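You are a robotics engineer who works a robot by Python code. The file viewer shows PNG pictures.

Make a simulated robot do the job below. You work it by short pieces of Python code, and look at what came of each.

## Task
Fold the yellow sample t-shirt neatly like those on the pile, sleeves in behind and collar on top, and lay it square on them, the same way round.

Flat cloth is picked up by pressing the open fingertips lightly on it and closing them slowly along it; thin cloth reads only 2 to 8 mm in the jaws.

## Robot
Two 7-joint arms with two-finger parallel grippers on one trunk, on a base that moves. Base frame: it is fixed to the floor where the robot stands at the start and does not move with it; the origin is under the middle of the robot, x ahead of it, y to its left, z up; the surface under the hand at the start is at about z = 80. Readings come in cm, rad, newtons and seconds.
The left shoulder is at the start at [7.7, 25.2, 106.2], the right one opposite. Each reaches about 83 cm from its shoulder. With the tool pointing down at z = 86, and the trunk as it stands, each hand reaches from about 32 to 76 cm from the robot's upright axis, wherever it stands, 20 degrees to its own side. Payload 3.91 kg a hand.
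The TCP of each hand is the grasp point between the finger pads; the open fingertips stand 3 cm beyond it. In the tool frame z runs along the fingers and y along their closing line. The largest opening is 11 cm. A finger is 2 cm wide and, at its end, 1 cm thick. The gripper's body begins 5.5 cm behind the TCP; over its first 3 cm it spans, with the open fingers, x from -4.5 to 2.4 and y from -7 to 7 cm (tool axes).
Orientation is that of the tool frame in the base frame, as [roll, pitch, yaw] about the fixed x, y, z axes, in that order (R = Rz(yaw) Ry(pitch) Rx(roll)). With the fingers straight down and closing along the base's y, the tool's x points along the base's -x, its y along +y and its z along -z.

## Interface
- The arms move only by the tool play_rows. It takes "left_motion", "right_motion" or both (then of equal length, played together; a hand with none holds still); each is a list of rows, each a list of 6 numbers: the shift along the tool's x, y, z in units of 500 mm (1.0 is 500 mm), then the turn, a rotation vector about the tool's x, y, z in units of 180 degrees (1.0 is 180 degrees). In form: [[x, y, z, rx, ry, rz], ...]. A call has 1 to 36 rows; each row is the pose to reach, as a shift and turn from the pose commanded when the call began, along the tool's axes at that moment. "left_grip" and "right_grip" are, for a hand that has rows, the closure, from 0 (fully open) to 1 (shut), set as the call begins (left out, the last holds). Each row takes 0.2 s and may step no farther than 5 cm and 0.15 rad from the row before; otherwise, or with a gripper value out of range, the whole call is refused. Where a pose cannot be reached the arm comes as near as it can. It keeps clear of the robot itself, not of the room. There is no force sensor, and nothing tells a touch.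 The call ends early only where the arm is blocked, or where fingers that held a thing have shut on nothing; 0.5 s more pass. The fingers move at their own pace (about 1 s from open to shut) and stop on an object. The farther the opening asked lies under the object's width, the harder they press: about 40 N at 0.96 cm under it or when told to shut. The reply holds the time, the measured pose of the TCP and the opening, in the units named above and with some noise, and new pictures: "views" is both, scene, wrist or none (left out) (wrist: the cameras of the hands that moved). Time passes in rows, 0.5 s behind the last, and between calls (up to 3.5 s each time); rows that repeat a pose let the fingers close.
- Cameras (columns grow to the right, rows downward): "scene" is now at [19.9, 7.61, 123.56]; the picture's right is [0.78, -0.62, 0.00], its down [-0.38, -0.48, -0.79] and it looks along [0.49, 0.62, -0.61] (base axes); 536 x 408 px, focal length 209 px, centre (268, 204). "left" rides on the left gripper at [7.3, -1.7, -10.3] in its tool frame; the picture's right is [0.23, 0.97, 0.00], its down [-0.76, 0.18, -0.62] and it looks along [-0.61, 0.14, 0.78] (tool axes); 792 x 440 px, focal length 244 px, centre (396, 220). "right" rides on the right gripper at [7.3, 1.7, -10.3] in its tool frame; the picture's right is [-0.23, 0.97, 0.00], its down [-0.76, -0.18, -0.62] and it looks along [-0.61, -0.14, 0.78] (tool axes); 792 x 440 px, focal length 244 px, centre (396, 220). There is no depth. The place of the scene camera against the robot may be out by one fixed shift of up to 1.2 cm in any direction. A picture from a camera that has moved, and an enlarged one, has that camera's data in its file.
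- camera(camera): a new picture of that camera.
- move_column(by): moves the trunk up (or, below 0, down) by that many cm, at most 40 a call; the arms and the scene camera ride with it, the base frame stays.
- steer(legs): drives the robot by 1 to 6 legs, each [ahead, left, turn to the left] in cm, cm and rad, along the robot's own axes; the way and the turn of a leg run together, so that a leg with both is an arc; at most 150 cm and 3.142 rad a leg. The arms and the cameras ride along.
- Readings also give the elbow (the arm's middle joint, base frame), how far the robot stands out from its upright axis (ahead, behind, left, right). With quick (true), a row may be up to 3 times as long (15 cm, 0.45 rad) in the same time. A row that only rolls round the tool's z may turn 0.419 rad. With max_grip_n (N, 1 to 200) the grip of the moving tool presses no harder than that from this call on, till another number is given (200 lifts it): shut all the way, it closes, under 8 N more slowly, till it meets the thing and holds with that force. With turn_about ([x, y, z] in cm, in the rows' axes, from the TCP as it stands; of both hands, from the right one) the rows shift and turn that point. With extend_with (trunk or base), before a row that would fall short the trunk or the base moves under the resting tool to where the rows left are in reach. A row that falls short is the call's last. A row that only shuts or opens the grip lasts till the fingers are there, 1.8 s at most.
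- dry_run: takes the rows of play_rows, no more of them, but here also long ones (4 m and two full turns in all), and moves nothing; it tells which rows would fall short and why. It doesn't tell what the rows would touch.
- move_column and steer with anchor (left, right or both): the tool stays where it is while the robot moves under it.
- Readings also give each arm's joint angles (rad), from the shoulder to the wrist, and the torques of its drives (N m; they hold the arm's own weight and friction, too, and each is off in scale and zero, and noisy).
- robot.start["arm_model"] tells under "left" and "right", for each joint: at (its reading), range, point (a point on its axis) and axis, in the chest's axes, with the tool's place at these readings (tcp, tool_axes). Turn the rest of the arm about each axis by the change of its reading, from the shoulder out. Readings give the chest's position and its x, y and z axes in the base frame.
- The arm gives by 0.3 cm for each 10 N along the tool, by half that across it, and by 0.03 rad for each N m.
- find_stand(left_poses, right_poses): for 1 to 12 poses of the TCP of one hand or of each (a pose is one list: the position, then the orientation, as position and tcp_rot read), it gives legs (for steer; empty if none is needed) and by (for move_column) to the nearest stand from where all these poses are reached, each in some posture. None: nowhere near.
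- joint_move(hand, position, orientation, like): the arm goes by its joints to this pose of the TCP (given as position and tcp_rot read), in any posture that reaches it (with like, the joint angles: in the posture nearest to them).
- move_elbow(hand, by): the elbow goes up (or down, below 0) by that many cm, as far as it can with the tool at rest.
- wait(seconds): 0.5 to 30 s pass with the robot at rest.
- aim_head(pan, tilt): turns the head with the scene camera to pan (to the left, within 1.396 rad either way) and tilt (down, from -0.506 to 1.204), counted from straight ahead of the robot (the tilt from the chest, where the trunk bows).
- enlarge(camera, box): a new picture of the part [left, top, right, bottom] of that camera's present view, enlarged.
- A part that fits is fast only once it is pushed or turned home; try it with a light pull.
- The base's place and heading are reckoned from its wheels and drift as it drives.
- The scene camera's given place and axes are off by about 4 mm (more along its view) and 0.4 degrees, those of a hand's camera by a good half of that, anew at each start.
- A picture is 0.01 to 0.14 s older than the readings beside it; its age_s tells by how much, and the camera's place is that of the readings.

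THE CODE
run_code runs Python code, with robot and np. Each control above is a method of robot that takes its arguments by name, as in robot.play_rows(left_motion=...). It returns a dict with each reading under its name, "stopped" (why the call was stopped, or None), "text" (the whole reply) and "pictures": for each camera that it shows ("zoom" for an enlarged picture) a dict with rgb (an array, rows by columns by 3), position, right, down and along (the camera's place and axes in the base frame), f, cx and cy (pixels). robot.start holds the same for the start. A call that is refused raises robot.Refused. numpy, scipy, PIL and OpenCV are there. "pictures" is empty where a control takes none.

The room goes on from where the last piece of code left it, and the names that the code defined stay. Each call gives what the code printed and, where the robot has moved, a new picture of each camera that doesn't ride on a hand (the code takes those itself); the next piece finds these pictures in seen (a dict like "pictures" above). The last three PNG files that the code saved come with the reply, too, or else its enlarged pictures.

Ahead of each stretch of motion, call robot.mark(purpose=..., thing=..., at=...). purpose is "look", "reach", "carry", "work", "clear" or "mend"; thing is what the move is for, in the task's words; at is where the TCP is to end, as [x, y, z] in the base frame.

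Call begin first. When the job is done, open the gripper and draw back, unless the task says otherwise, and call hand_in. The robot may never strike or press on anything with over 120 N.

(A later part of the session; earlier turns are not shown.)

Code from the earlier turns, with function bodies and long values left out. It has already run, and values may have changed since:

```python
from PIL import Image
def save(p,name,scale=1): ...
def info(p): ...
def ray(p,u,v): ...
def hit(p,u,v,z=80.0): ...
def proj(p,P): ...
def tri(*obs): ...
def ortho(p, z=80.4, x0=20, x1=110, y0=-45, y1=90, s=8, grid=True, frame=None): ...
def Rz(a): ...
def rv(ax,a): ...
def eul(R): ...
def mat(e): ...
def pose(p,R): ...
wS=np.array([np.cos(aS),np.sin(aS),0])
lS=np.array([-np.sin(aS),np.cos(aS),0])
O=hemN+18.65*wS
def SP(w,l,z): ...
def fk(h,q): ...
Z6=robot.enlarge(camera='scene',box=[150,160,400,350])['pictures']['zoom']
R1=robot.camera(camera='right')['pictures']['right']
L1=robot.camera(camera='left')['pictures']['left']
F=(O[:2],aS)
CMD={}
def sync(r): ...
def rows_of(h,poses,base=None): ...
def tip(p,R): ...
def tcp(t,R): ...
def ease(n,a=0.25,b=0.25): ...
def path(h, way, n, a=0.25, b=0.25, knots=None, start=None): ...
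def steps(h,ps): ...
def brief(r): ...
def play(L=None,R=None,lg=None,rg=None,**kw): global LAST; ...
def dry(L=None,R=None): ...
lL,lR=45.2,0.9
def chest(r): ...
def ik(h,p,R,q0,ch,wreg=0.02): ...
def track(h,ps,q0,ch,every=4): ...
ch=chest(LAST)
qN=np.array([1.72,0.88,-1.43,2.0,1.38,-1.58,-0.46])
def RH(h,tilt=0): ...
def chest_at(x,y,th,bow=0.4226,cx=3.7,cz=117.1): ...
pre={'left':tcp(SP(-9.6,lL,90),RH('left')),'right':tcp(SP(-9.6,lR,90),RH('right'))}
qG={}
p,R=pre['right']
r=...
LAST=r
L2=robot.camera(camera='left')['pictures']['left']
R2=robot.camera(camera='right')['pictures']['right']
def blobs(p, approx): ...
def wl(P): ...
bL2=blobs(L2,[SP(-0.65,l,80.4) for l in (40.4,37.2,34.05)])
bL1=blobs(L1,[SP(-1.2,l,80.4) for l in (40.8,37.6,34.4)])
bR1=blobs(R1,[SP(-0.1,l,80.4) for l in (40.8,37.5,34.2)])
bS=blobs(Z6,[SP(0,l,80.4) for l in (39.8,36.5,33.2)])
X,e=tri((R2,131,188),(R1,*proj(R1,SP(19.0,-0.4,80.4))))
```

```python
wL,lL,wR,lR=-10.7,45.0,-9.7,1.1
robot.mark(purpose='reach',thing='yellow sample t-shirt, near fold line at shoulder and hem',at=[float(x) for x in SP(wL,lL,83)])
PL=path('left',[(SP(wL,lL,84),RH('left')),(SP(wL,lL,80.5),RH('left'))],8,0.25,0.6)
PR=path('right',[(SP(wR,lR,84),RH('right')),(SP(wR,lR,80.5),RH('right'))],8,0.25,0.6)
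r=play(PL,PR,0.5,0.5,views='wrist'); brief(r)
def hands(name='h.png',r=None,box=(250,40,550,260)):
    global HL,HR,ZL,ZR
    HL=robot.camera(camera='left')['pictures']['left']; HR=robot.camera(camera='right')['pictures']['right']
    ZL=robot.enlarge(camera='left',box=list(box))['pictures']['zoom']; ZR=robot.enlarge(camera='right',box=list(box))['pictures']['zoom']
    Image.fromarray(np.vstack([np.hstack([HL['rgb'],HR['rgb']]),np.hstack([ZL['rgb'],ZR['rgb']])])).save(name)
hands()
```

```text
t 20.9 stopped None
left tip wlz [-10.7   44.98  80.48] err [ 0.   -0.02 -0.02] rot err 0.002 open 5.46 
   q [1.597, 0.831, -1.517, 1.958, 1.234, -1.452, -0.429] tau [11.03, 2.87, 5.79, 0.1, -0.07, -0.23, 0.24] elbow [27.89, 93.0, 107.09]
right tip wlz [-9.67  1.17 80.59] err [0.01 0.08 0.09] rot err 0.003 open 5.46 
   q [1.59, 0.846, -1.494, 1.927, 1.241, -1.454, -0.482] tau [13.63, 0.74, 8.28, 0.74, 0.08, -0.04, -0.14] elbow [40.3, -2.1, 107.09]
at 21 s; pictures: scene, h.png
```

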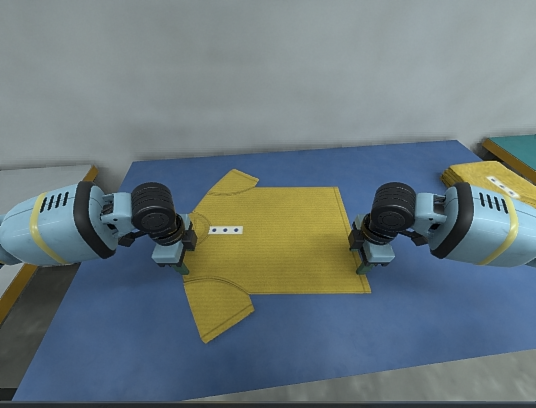

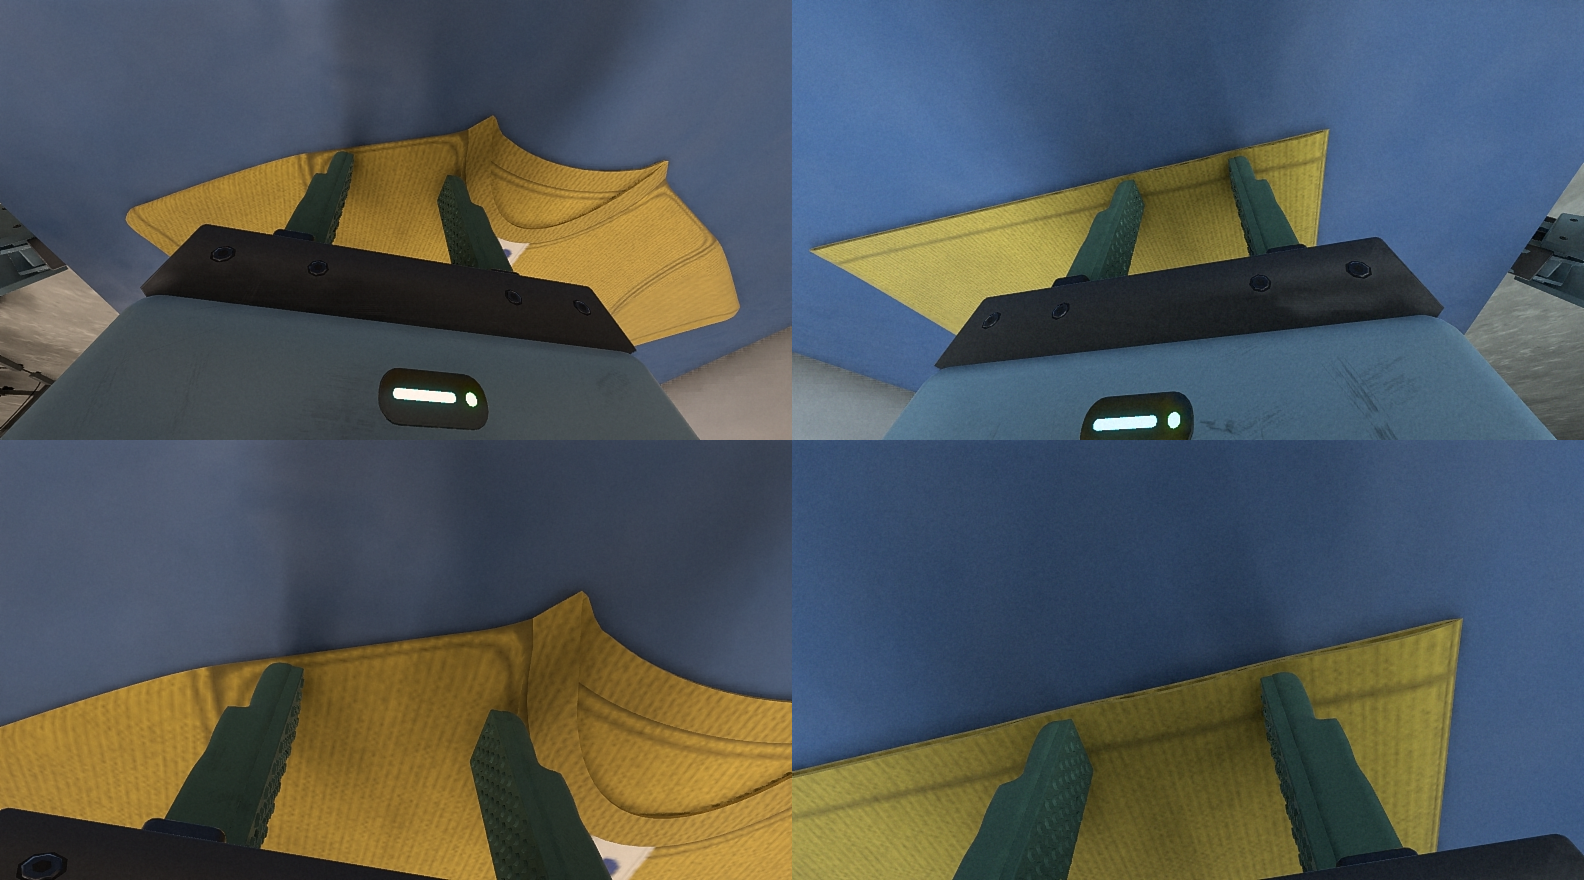

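```python
def ymask(p):
    im=p['rgb'].astype(float); return np.clip(((im[...,0]+im[...,1])/2-im[...,2])/((im.sum(-1)/3)+10),-0.3,0.5)
def best_z(pa,pb,box,zs=np.arange(79,82.01,0.1)):
    out=[]
    for z in zs:
        a=ortho(pa,z=z,grid=False,frame=F,s=10,**box); b=ortho(pb,z=z,grid=False,frame=F,s=10,**box)
        out.append(np.mean((ymask({'rgb':a})-ymask({'rgb':b}))**2))
    return round(zs[int(np.argmin(out))],2),round(min(out),4)
print(best_z(L2,HL,dict(x0=0,x1=16,y0=44,y1=53)),best_z(L2,HL,dict(x0=-30,x1=-19,y0=36,y1=46)))
print(best_z(R2,HR,dict(x0=-21,x1=-15,y0=-3,y1=2)),best_z(R2,HR,dict(x0=10,x1=22,y0=-3,y1=2)))
for obs in [[(L2,446,84),(HL,493,116)],[(L2,566,116),(HL,668,161)],[(R2,487,95),(HR,537,129)],[(R2,131,188),(HR,19,249)]]:
    X,e=tri(*obs); print(wl(X),e)
# fingertip corners in the zoomed views
print([wl(hit(ZL,u,v,80.48)) for u,v in [(303,229),(471,321)]],[wl(hit(ZR,u,v,80.59)) for u,v in [(1072-792,281),(1262-792,240)]])
```

```text
(np.float64(79.6), np.float64(0.0064)) (np.float64(80.6), np.float64(0.0144))
(np.float64(80.6), np.float64(0.0002)) (np.float64(81.0), np.float64(0.022))
[-6.08 49.73 79.35] [array([-0.1,  0.2]), array([ 0.2, -0.2])]
[ 5.6  49.83 79.71] [array([-0.1,  0.2]), array([ 0.3, -0.2])]
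[-1.777e+01 -7.000e-02  8.063e+01] [array([ 0.2, -0.3]), array([-0.4,  0.5])]
[18.87  0.4  81.07] [array([-0.8, -0.6]), array([1.3, 0.8])]
[array([-13.41,  46.14,  80.48]), array([-7.64, 44.22, 80.48])] [array([-6.49,  0.53, 80.59]), array([-12.37,   0.5 ,  80.59])]
at 21 s; pictures: none, as the robot has not moved
```

```python
PL=path('left',[(SP(wL,lL,79.75),RH('left'))],2)
PR=path('right',[(SP(wR,lR,80.1),RH('right'))],2)
r=play(PL,PR); brief(r)
hands()
```

```text
t 21.6 stopped None
left tip wlz [-10.76  44.99  79.87] err [-0.06 -0.02  0.12] rot err 0.002 open 5.46 
   q [1.585, 0.829, -1.522, 1.951, 1.222, -1.442, -0.431] tau [10.01, 3.38, 4.85, 0.36, 0.15, -0.35, 0.24] elbow [27.89, 93.01, 106.82]
right tip wlz [-9.67  1.15 80.54] err [0.   0.06 0.44] rot err 0.006 open 5.46 
   q [1.587, 0.846, -1.494, 1.927, 1.236, -1.452, -0.482] tau [11.08, -0.15, 6.43, -0.25, -0.07, 0.2, -0.17] elbow [40.3, -2.1, 107.09]
at 22 s; pictures: scene, h.png
```

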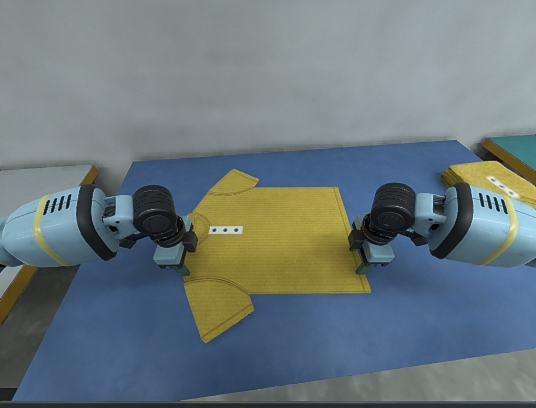

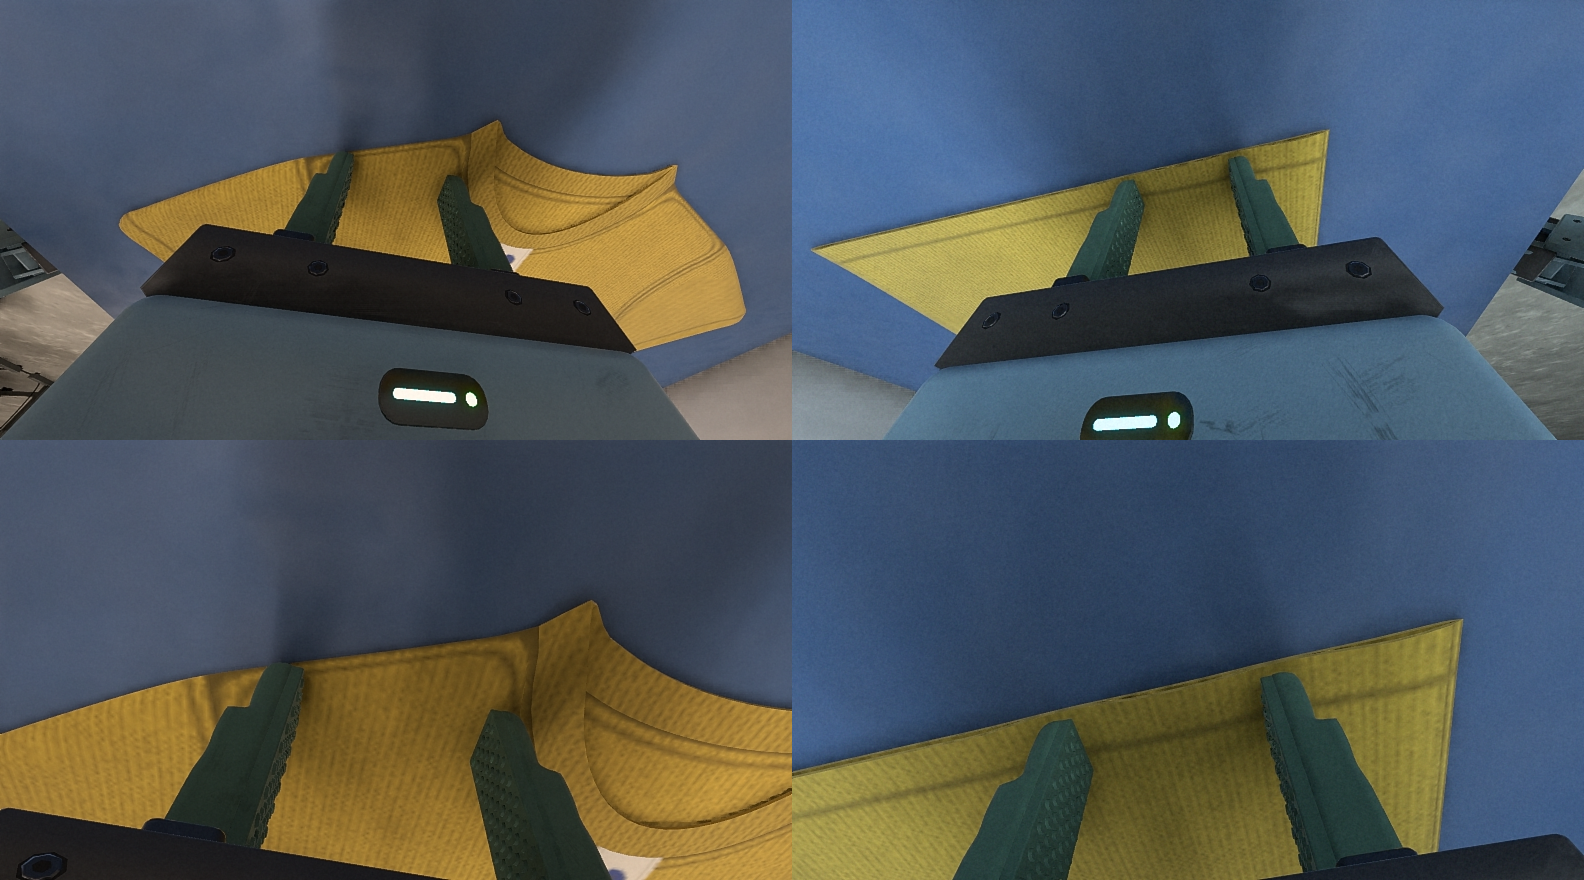

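```python
PL=path('left',[(SP(wL,lL,79.65),RH('left'))],1)
PR=path('right',[(SP(wR,lR,80.28),RH('right'))],1)
r=play(PL,PR,0.6,0.6)
r=play([CMD['left']],[CMD['right']],0.7,0.7); brief(r)
hands()
```

```text
t 22.9 stopped None
left tip wlz [-10.69  44.98  79.88] err [ 0.   -0.03  0.23] rot err 0.005 open 3.19 
   q [1.585, 0.827, -1.522, 1.953, 1.216, -1.443, -0.429] tau [9.8, 2.36, 4.64, -0.13, -0.03, -0.33, 0.29] elbow [27.89, 92.91, 106.8]
right tip wlz [-9.66  1.18 80.55] err [0.01 0.09 0.27] rot err 0.007 open 3.19 
   q [1.588, 0.845, -1.494, 1.927, 1.237, -1.452, -0.482] tau [11.39, 1.59, 6.73, -0.16, 0.13, -0.23, -0.15] elbow [40.3, -2.0, 107.1]
at 23 s; pictures: scene, h.png
```

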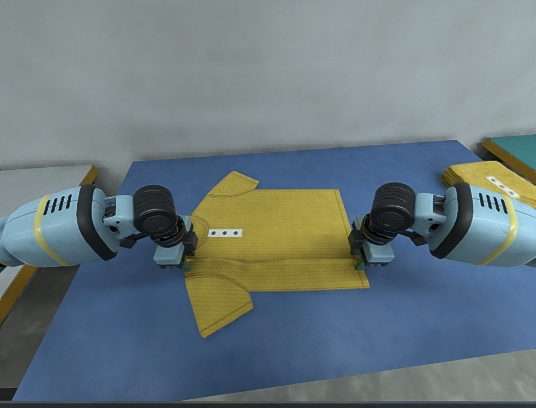

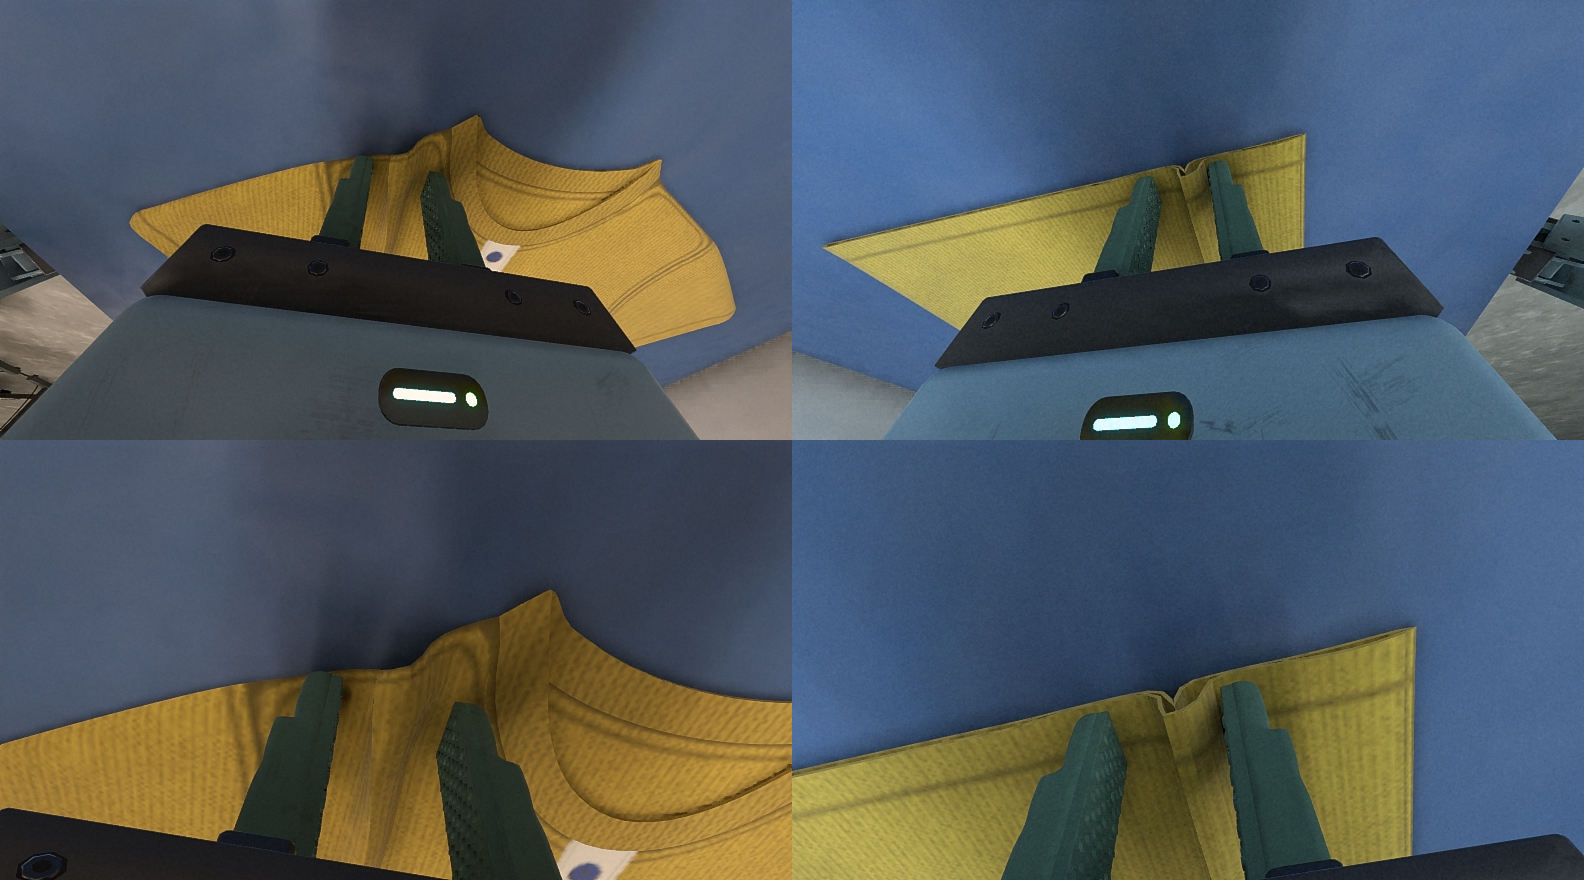

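```python
r=play([CMD['left']],[CMD['right']],0.84,0.84)
r=play([CMD['left']],[CMD['right']],1,1); brief(r)
hands(box=(320,110,480,230))
```

```text
t 25.1 stopped None
left tip wlz [-10.65  45.01  79.9 ] err [0.04 0.01 0.25] rot err 0.005 open 0.36 
   q [1.585, 0.827, -1.52, 1.951, 1.22, -1.443, -0.436] tau [9.74, 3.65, 4.41, -0.1, -0.06, -0.44, 0.24] elbow [27.89, 92.91, 106.8]
right tip wlz [-9.65  1.2  80.56] err [0.02 0.1  0.28] rot err 0.006 open 0.39 
   q [1.587, 0.845, -1.491, 1.925, 1.239, -1.452, -0.478] tau [11.47, 0.39, 7.16, -0.03, 0.0, -0.02, -0.18] elbow [40.28, -2.1, 107.0]
at 25 s; pictures: scene, h.png
```

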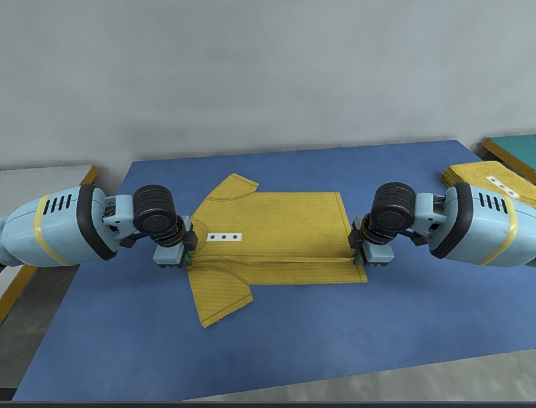

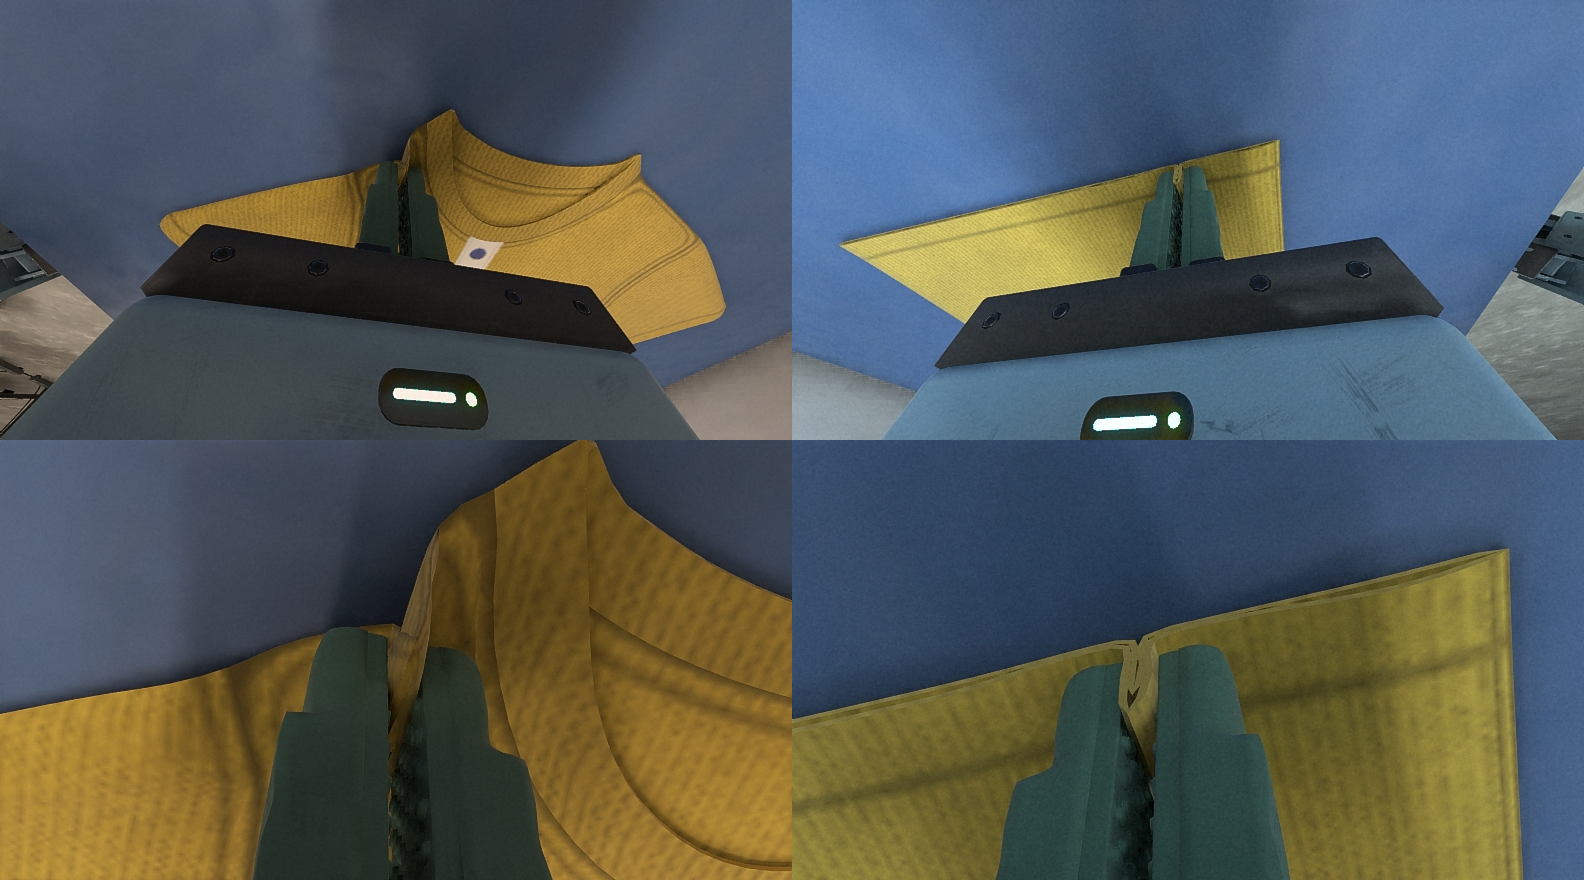

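```python
OFF={'left':(-0.5,lL,-0.1),'right':(0.5,lR,0.55)}
def both(way,n,a=0.25,b=0.25,knots=None):
    return [path(h,[(SP(w+OFF[h][0],OFF[h][1],z+OFF[h][2]),RH(h,t)) for w,z,t in way],n,a,b,knots) for h in ('left','right')]
PL,PR=both([(-9,90,4),(-5,108,18),(-4,119,25)],20,0.25,0.35)
print(steps('left',PL),steps('right',PR)); dry(PL,PR)
robot.mark(purpose='work',thing='yellow sample t-shirt: fold the near side and sleeve behind',at=[float(x) for x in PL[-1][0]])
r=play(PL,PR); brief(r)
hands()
S3=robot.camera(camera='scene')['pictures']['scene']; save(S3,'s.png',2)
```

```text
(np.float64(2.53), 0.038) (np.float64(2.53), 0.038)
every row is in reach
t 29.6 stopped None
left tip wlz [ -4.48  45.03 118.87] err [ 0.01  0.03 -0.03] rot err 0.001 open 0.36 
   q [2.346, 0.796, -1.295, 1.918, 1.592, -1.794, -0.457] tau [10.87, -1.96, 5.79, -3.41, -0.46, -0.11, 0.23] elbow [28.69, 92.3, 125.91]
right tip wlz [ -3.52   1.17 119.55] err [-0.02  0.06  0.  ] rot err 0.003 open 0.36 
   q [2.335, 0.801, -1.274, 1.873, 1.58, -1.808, -0.51] tau [14.05, -3.29, 8.62, -3.21, -0.46, 0.07, -0.13] elbow [41.1, -0.92, 125.62]
at 30 s; pictures: scene, h.png, s.png
```

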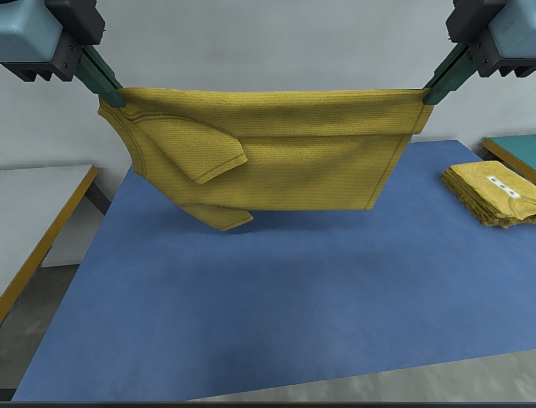

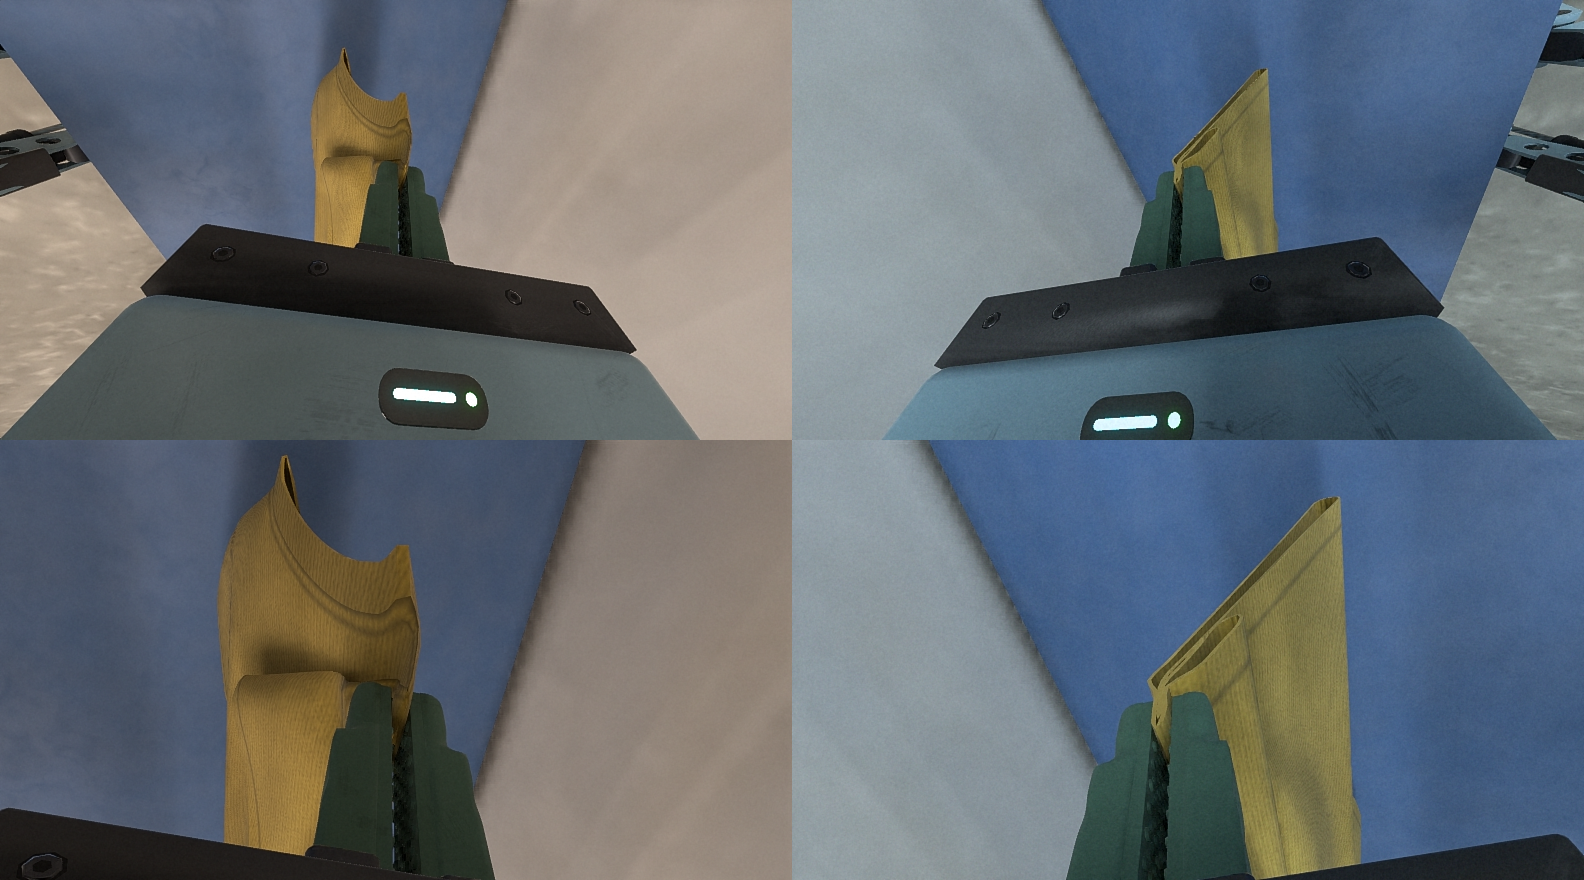

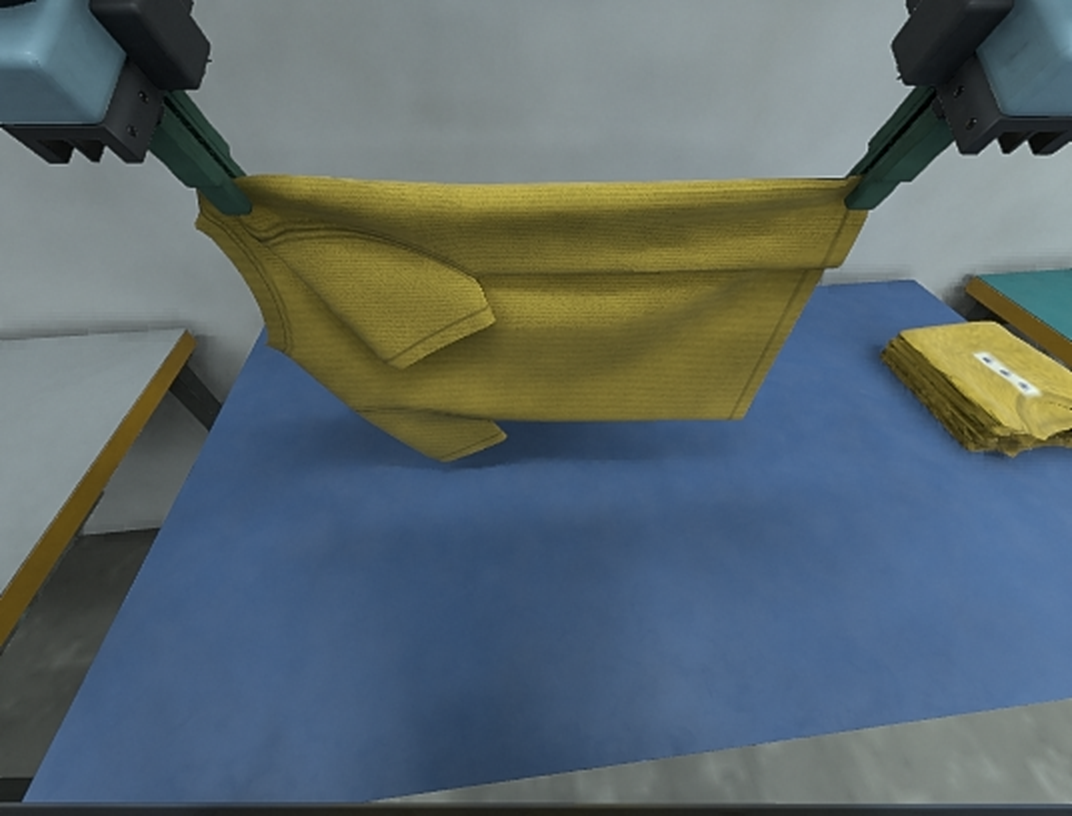

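```python
def hitw(p,u,v,w):
    o,d=ray(p,u,v); s=(w-(o-O)@wS)/(d@wS); return wl(o+s*d)
for n,(u,v) in dict(tipB=(447,462),slB2=(507,437),hemB=(745,419),pitB=(497,421),hemA=(838,267),tipA=(402,369),collarB=(268,345),crestMid=(560,183),pitA=(481,274)).items():
    print(n,[hitw(S3,u/2,v/2,w) for w in (-5.5,-4)])
X,e=tri((S3,745/2,419/2),(HR,1266-792,69)); print('hemB',wl(X),e)
X,e=tri((S3,838/2,267/2),(HR,1216-792,129)); print('hemA',wl(X),e)
X,e=tri((S3,268/2,345/2),(HL,343,48)); print('collarB',wl(X),e)
Z=robot.enlarge(camera='scene',box=[80,70,290,240])['pictures']['zoom']; save(Z,'z.png',2)
```

```text
tipB [array([-5.5 , 35.03, 88.11]), array([-4.  , 35.6 , 85.89])]
slB2 [array([-5.5 , 27.12, 93.35]), array([-4.  , 27.29, 91.39])]
hemB [array([-5.5 ,  0.34, 96.7 ]), array([-4.  , -0.82, 94.91])]
pitB [array([-5.5 , 28.09, 96.31]), array([-4.  , 28.31, 94.49])]
hemA [array([-5.500e+00,  1.000e-02,  1.153e+02]), array([ -4.  ,  -1.17, 114.44])]
tipA [array([ -5.5 ,  36.87, 104.31]), array([ -4.  ,  37.53, 102.89])]
collarB [array([ -5.5 ,  48.58, 107.34]), array([ -4.  ,  49.82, 106.08])]
crestMid [array([ -5.5 ,  22.09, 121.48]), array([ -4.  ,  22.01, 120.93])]
pitA [array([ -5.5 ,  28.08, 114.67]), array([ -4.  ,  28.31, 113.77])]
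hemB [-4.050e+00 -8.000e-02  9.567e+01] [array([-1.9, -1.9]), array([ 4. , -4.3])]
hemA [ -4.42  -0.37 115.06] [array([-1.6, -2.1]), array([ 4.6, -4.8])]
collarB [ -4.49  49.81 106.2 ] [array([-1.3,  1.1]), array([2.8, 3.5])]
at 30 s; pictures: z.png
```

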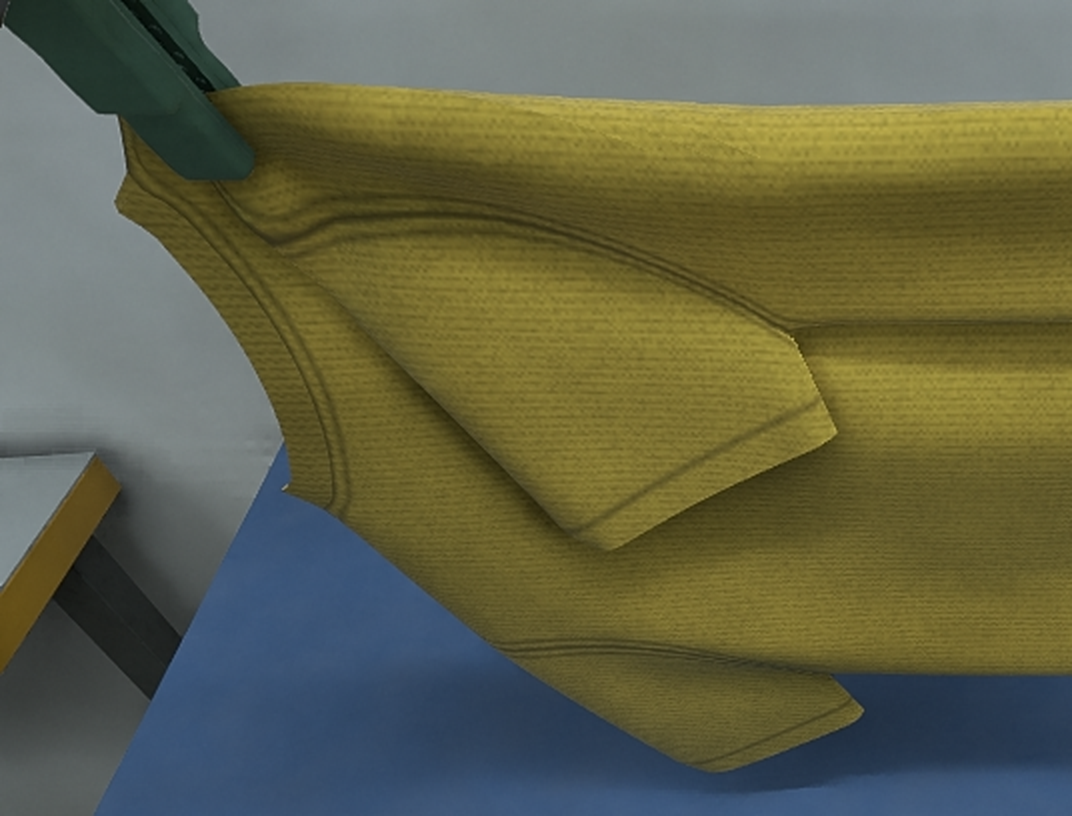

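```python
PL,PR=both([(-2,114,25),(7,105.8,25),(15.5,98.3,25)],17,0.25,0.35)
print(steps('left',PL),steps('right',PR)); dry(PL,PR)
robot.mark(purpose='work',thing='yellow sample t-shirt: lay the far sleeve and side down to fold them behind',at=[float(x) for x in PL[-1][0]])
r=play(PL,PR); brief(r)
hands(box=(230,20,590,250))
S4=robot.enlarge(camera='scene',box=[130,130,400,300])['pictures']['zoom']; save(S4,'s.png',2)
Image.fromarray(np.hstack([ortho(S4,x0=-10,x1=25,y0=-6,y1=56,s=14,frame=F),ortho(HR,x0=-10,x1=25,y0=-6,y1=30,s=14,frame=F)])).save('o.png')
```

```text
(np.float64(2.26), 0.0) (np.float64(2.26), 0.0)
every row is in reach
t 33.7 stopped None
left tip wlz [15.06 44.98 98.21] err [ 0.06 -0.01  0.01] rot err 0.004 open 0.36 
   q [1.969, 0.546, -1.471, 1.297, 1.229, -1.332, -0.803] tau [16.04, 0.79, 6.36, -1.16, -0.46, -0.04, 0.28] elbow [36.1, 86.2, 115.9]
right tip wlz [15.96  1.18 98.8 ] err [-0.04  0.06 -0.05] rot err 0.003 open 0.36 
   q [1.965, 0.545, -1.443, 1.246, 1.232, -1.337, -0.853] tau [20.36, -1.06, 9.21, -0.72, -0.41, 0.26, -0.13] elbow [46.7, 7.11, 115.91]
at 34 s; pictures: scene, h.png, s.png, o.png
```

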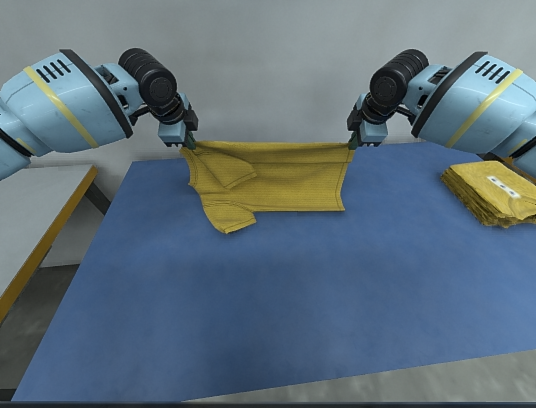

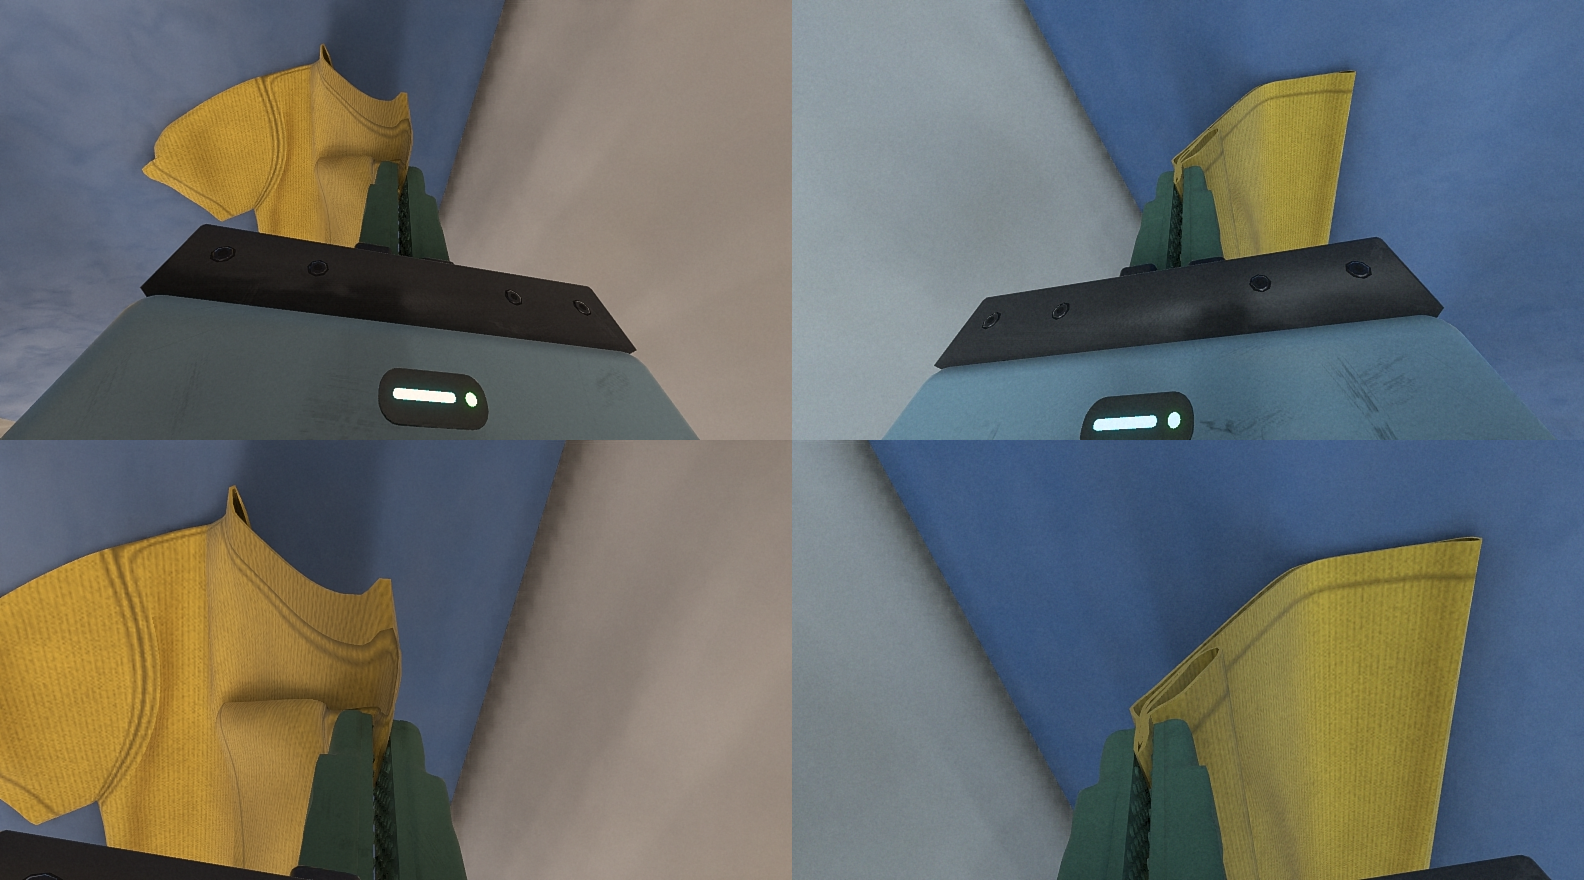

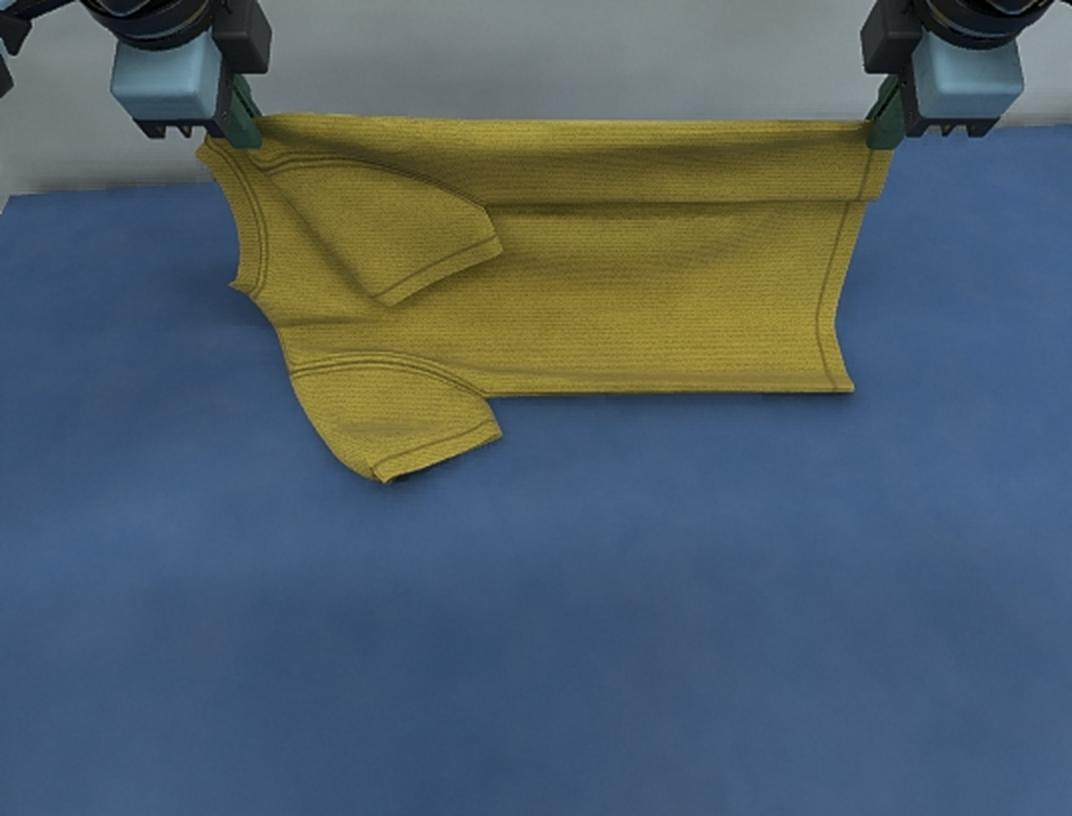

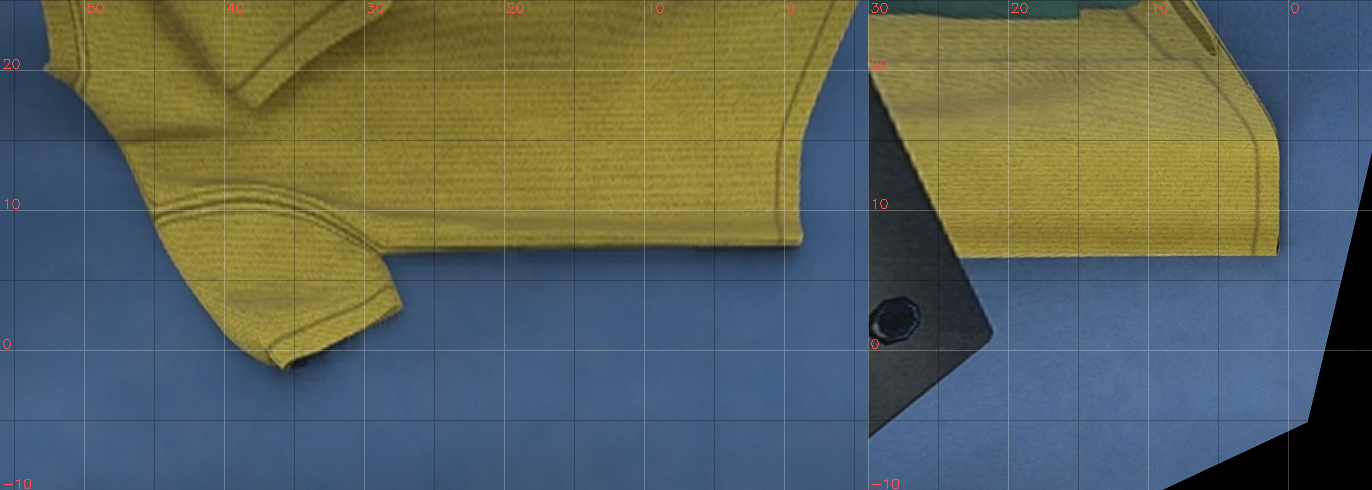

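```python
Za=robot.enlarge(camera='scene',box=[195,195,275,250])['pictures']['zoom']; save(Za,'za.png',2)
Zb=robot.enlarge(camera='left',box=[120,90,300,230])['pictures']['zoom']; save(Zb,'zb.png',2)
X,e=tri((S4,386/2,483/2),(HL,143,170)); print('tipB',wl(X),e)
X,e=tri((S4,501/2,435/2),(HL,221,221)); print('slB2',wl(X),e)
X,e=tri((S4,486/2,398/2),(HL,254,209)); print('pitB',wl(X),e)
X,e=tri((S4,854/2,391/2),(HR,1356-792,72)); print('hemB',wl(X),e)
X,e=tri((S4,230/2,285/2),(HL,323,45)); print('collarB',wl(X),e)
print([hitw(S4,388/2,306/2,w) for w in (13,14,15)])
```

```text
tipB [-2.17 35.9  81.2 ] [array([-2.5,  1.9]), array([5. , 3.7])]
slB2 [ 2.69 27.76 80.24] [array([-2.5,  2.9]), array([4. , 3.2])]
pitB [ 6.55 29.12 80.01] [array([-2.4,  2.8]), array([3.6, 3.2])]
hemB [6.560e+00 4.000e-02 8.216e+01] [array([-3.1, -2. ]), array([ 5.7, -6.5])]
collarB [13.22 49.64 86.53] [array([-2.2,  1.4]), array([3.3, 5.8])]
[array([13.  , 36.82, 84.72]), array([14.  , 37.09, 83.74]), array([15.  , 37.36, 82.75])]
at 34 s; pictures: za.png, zb.png
```

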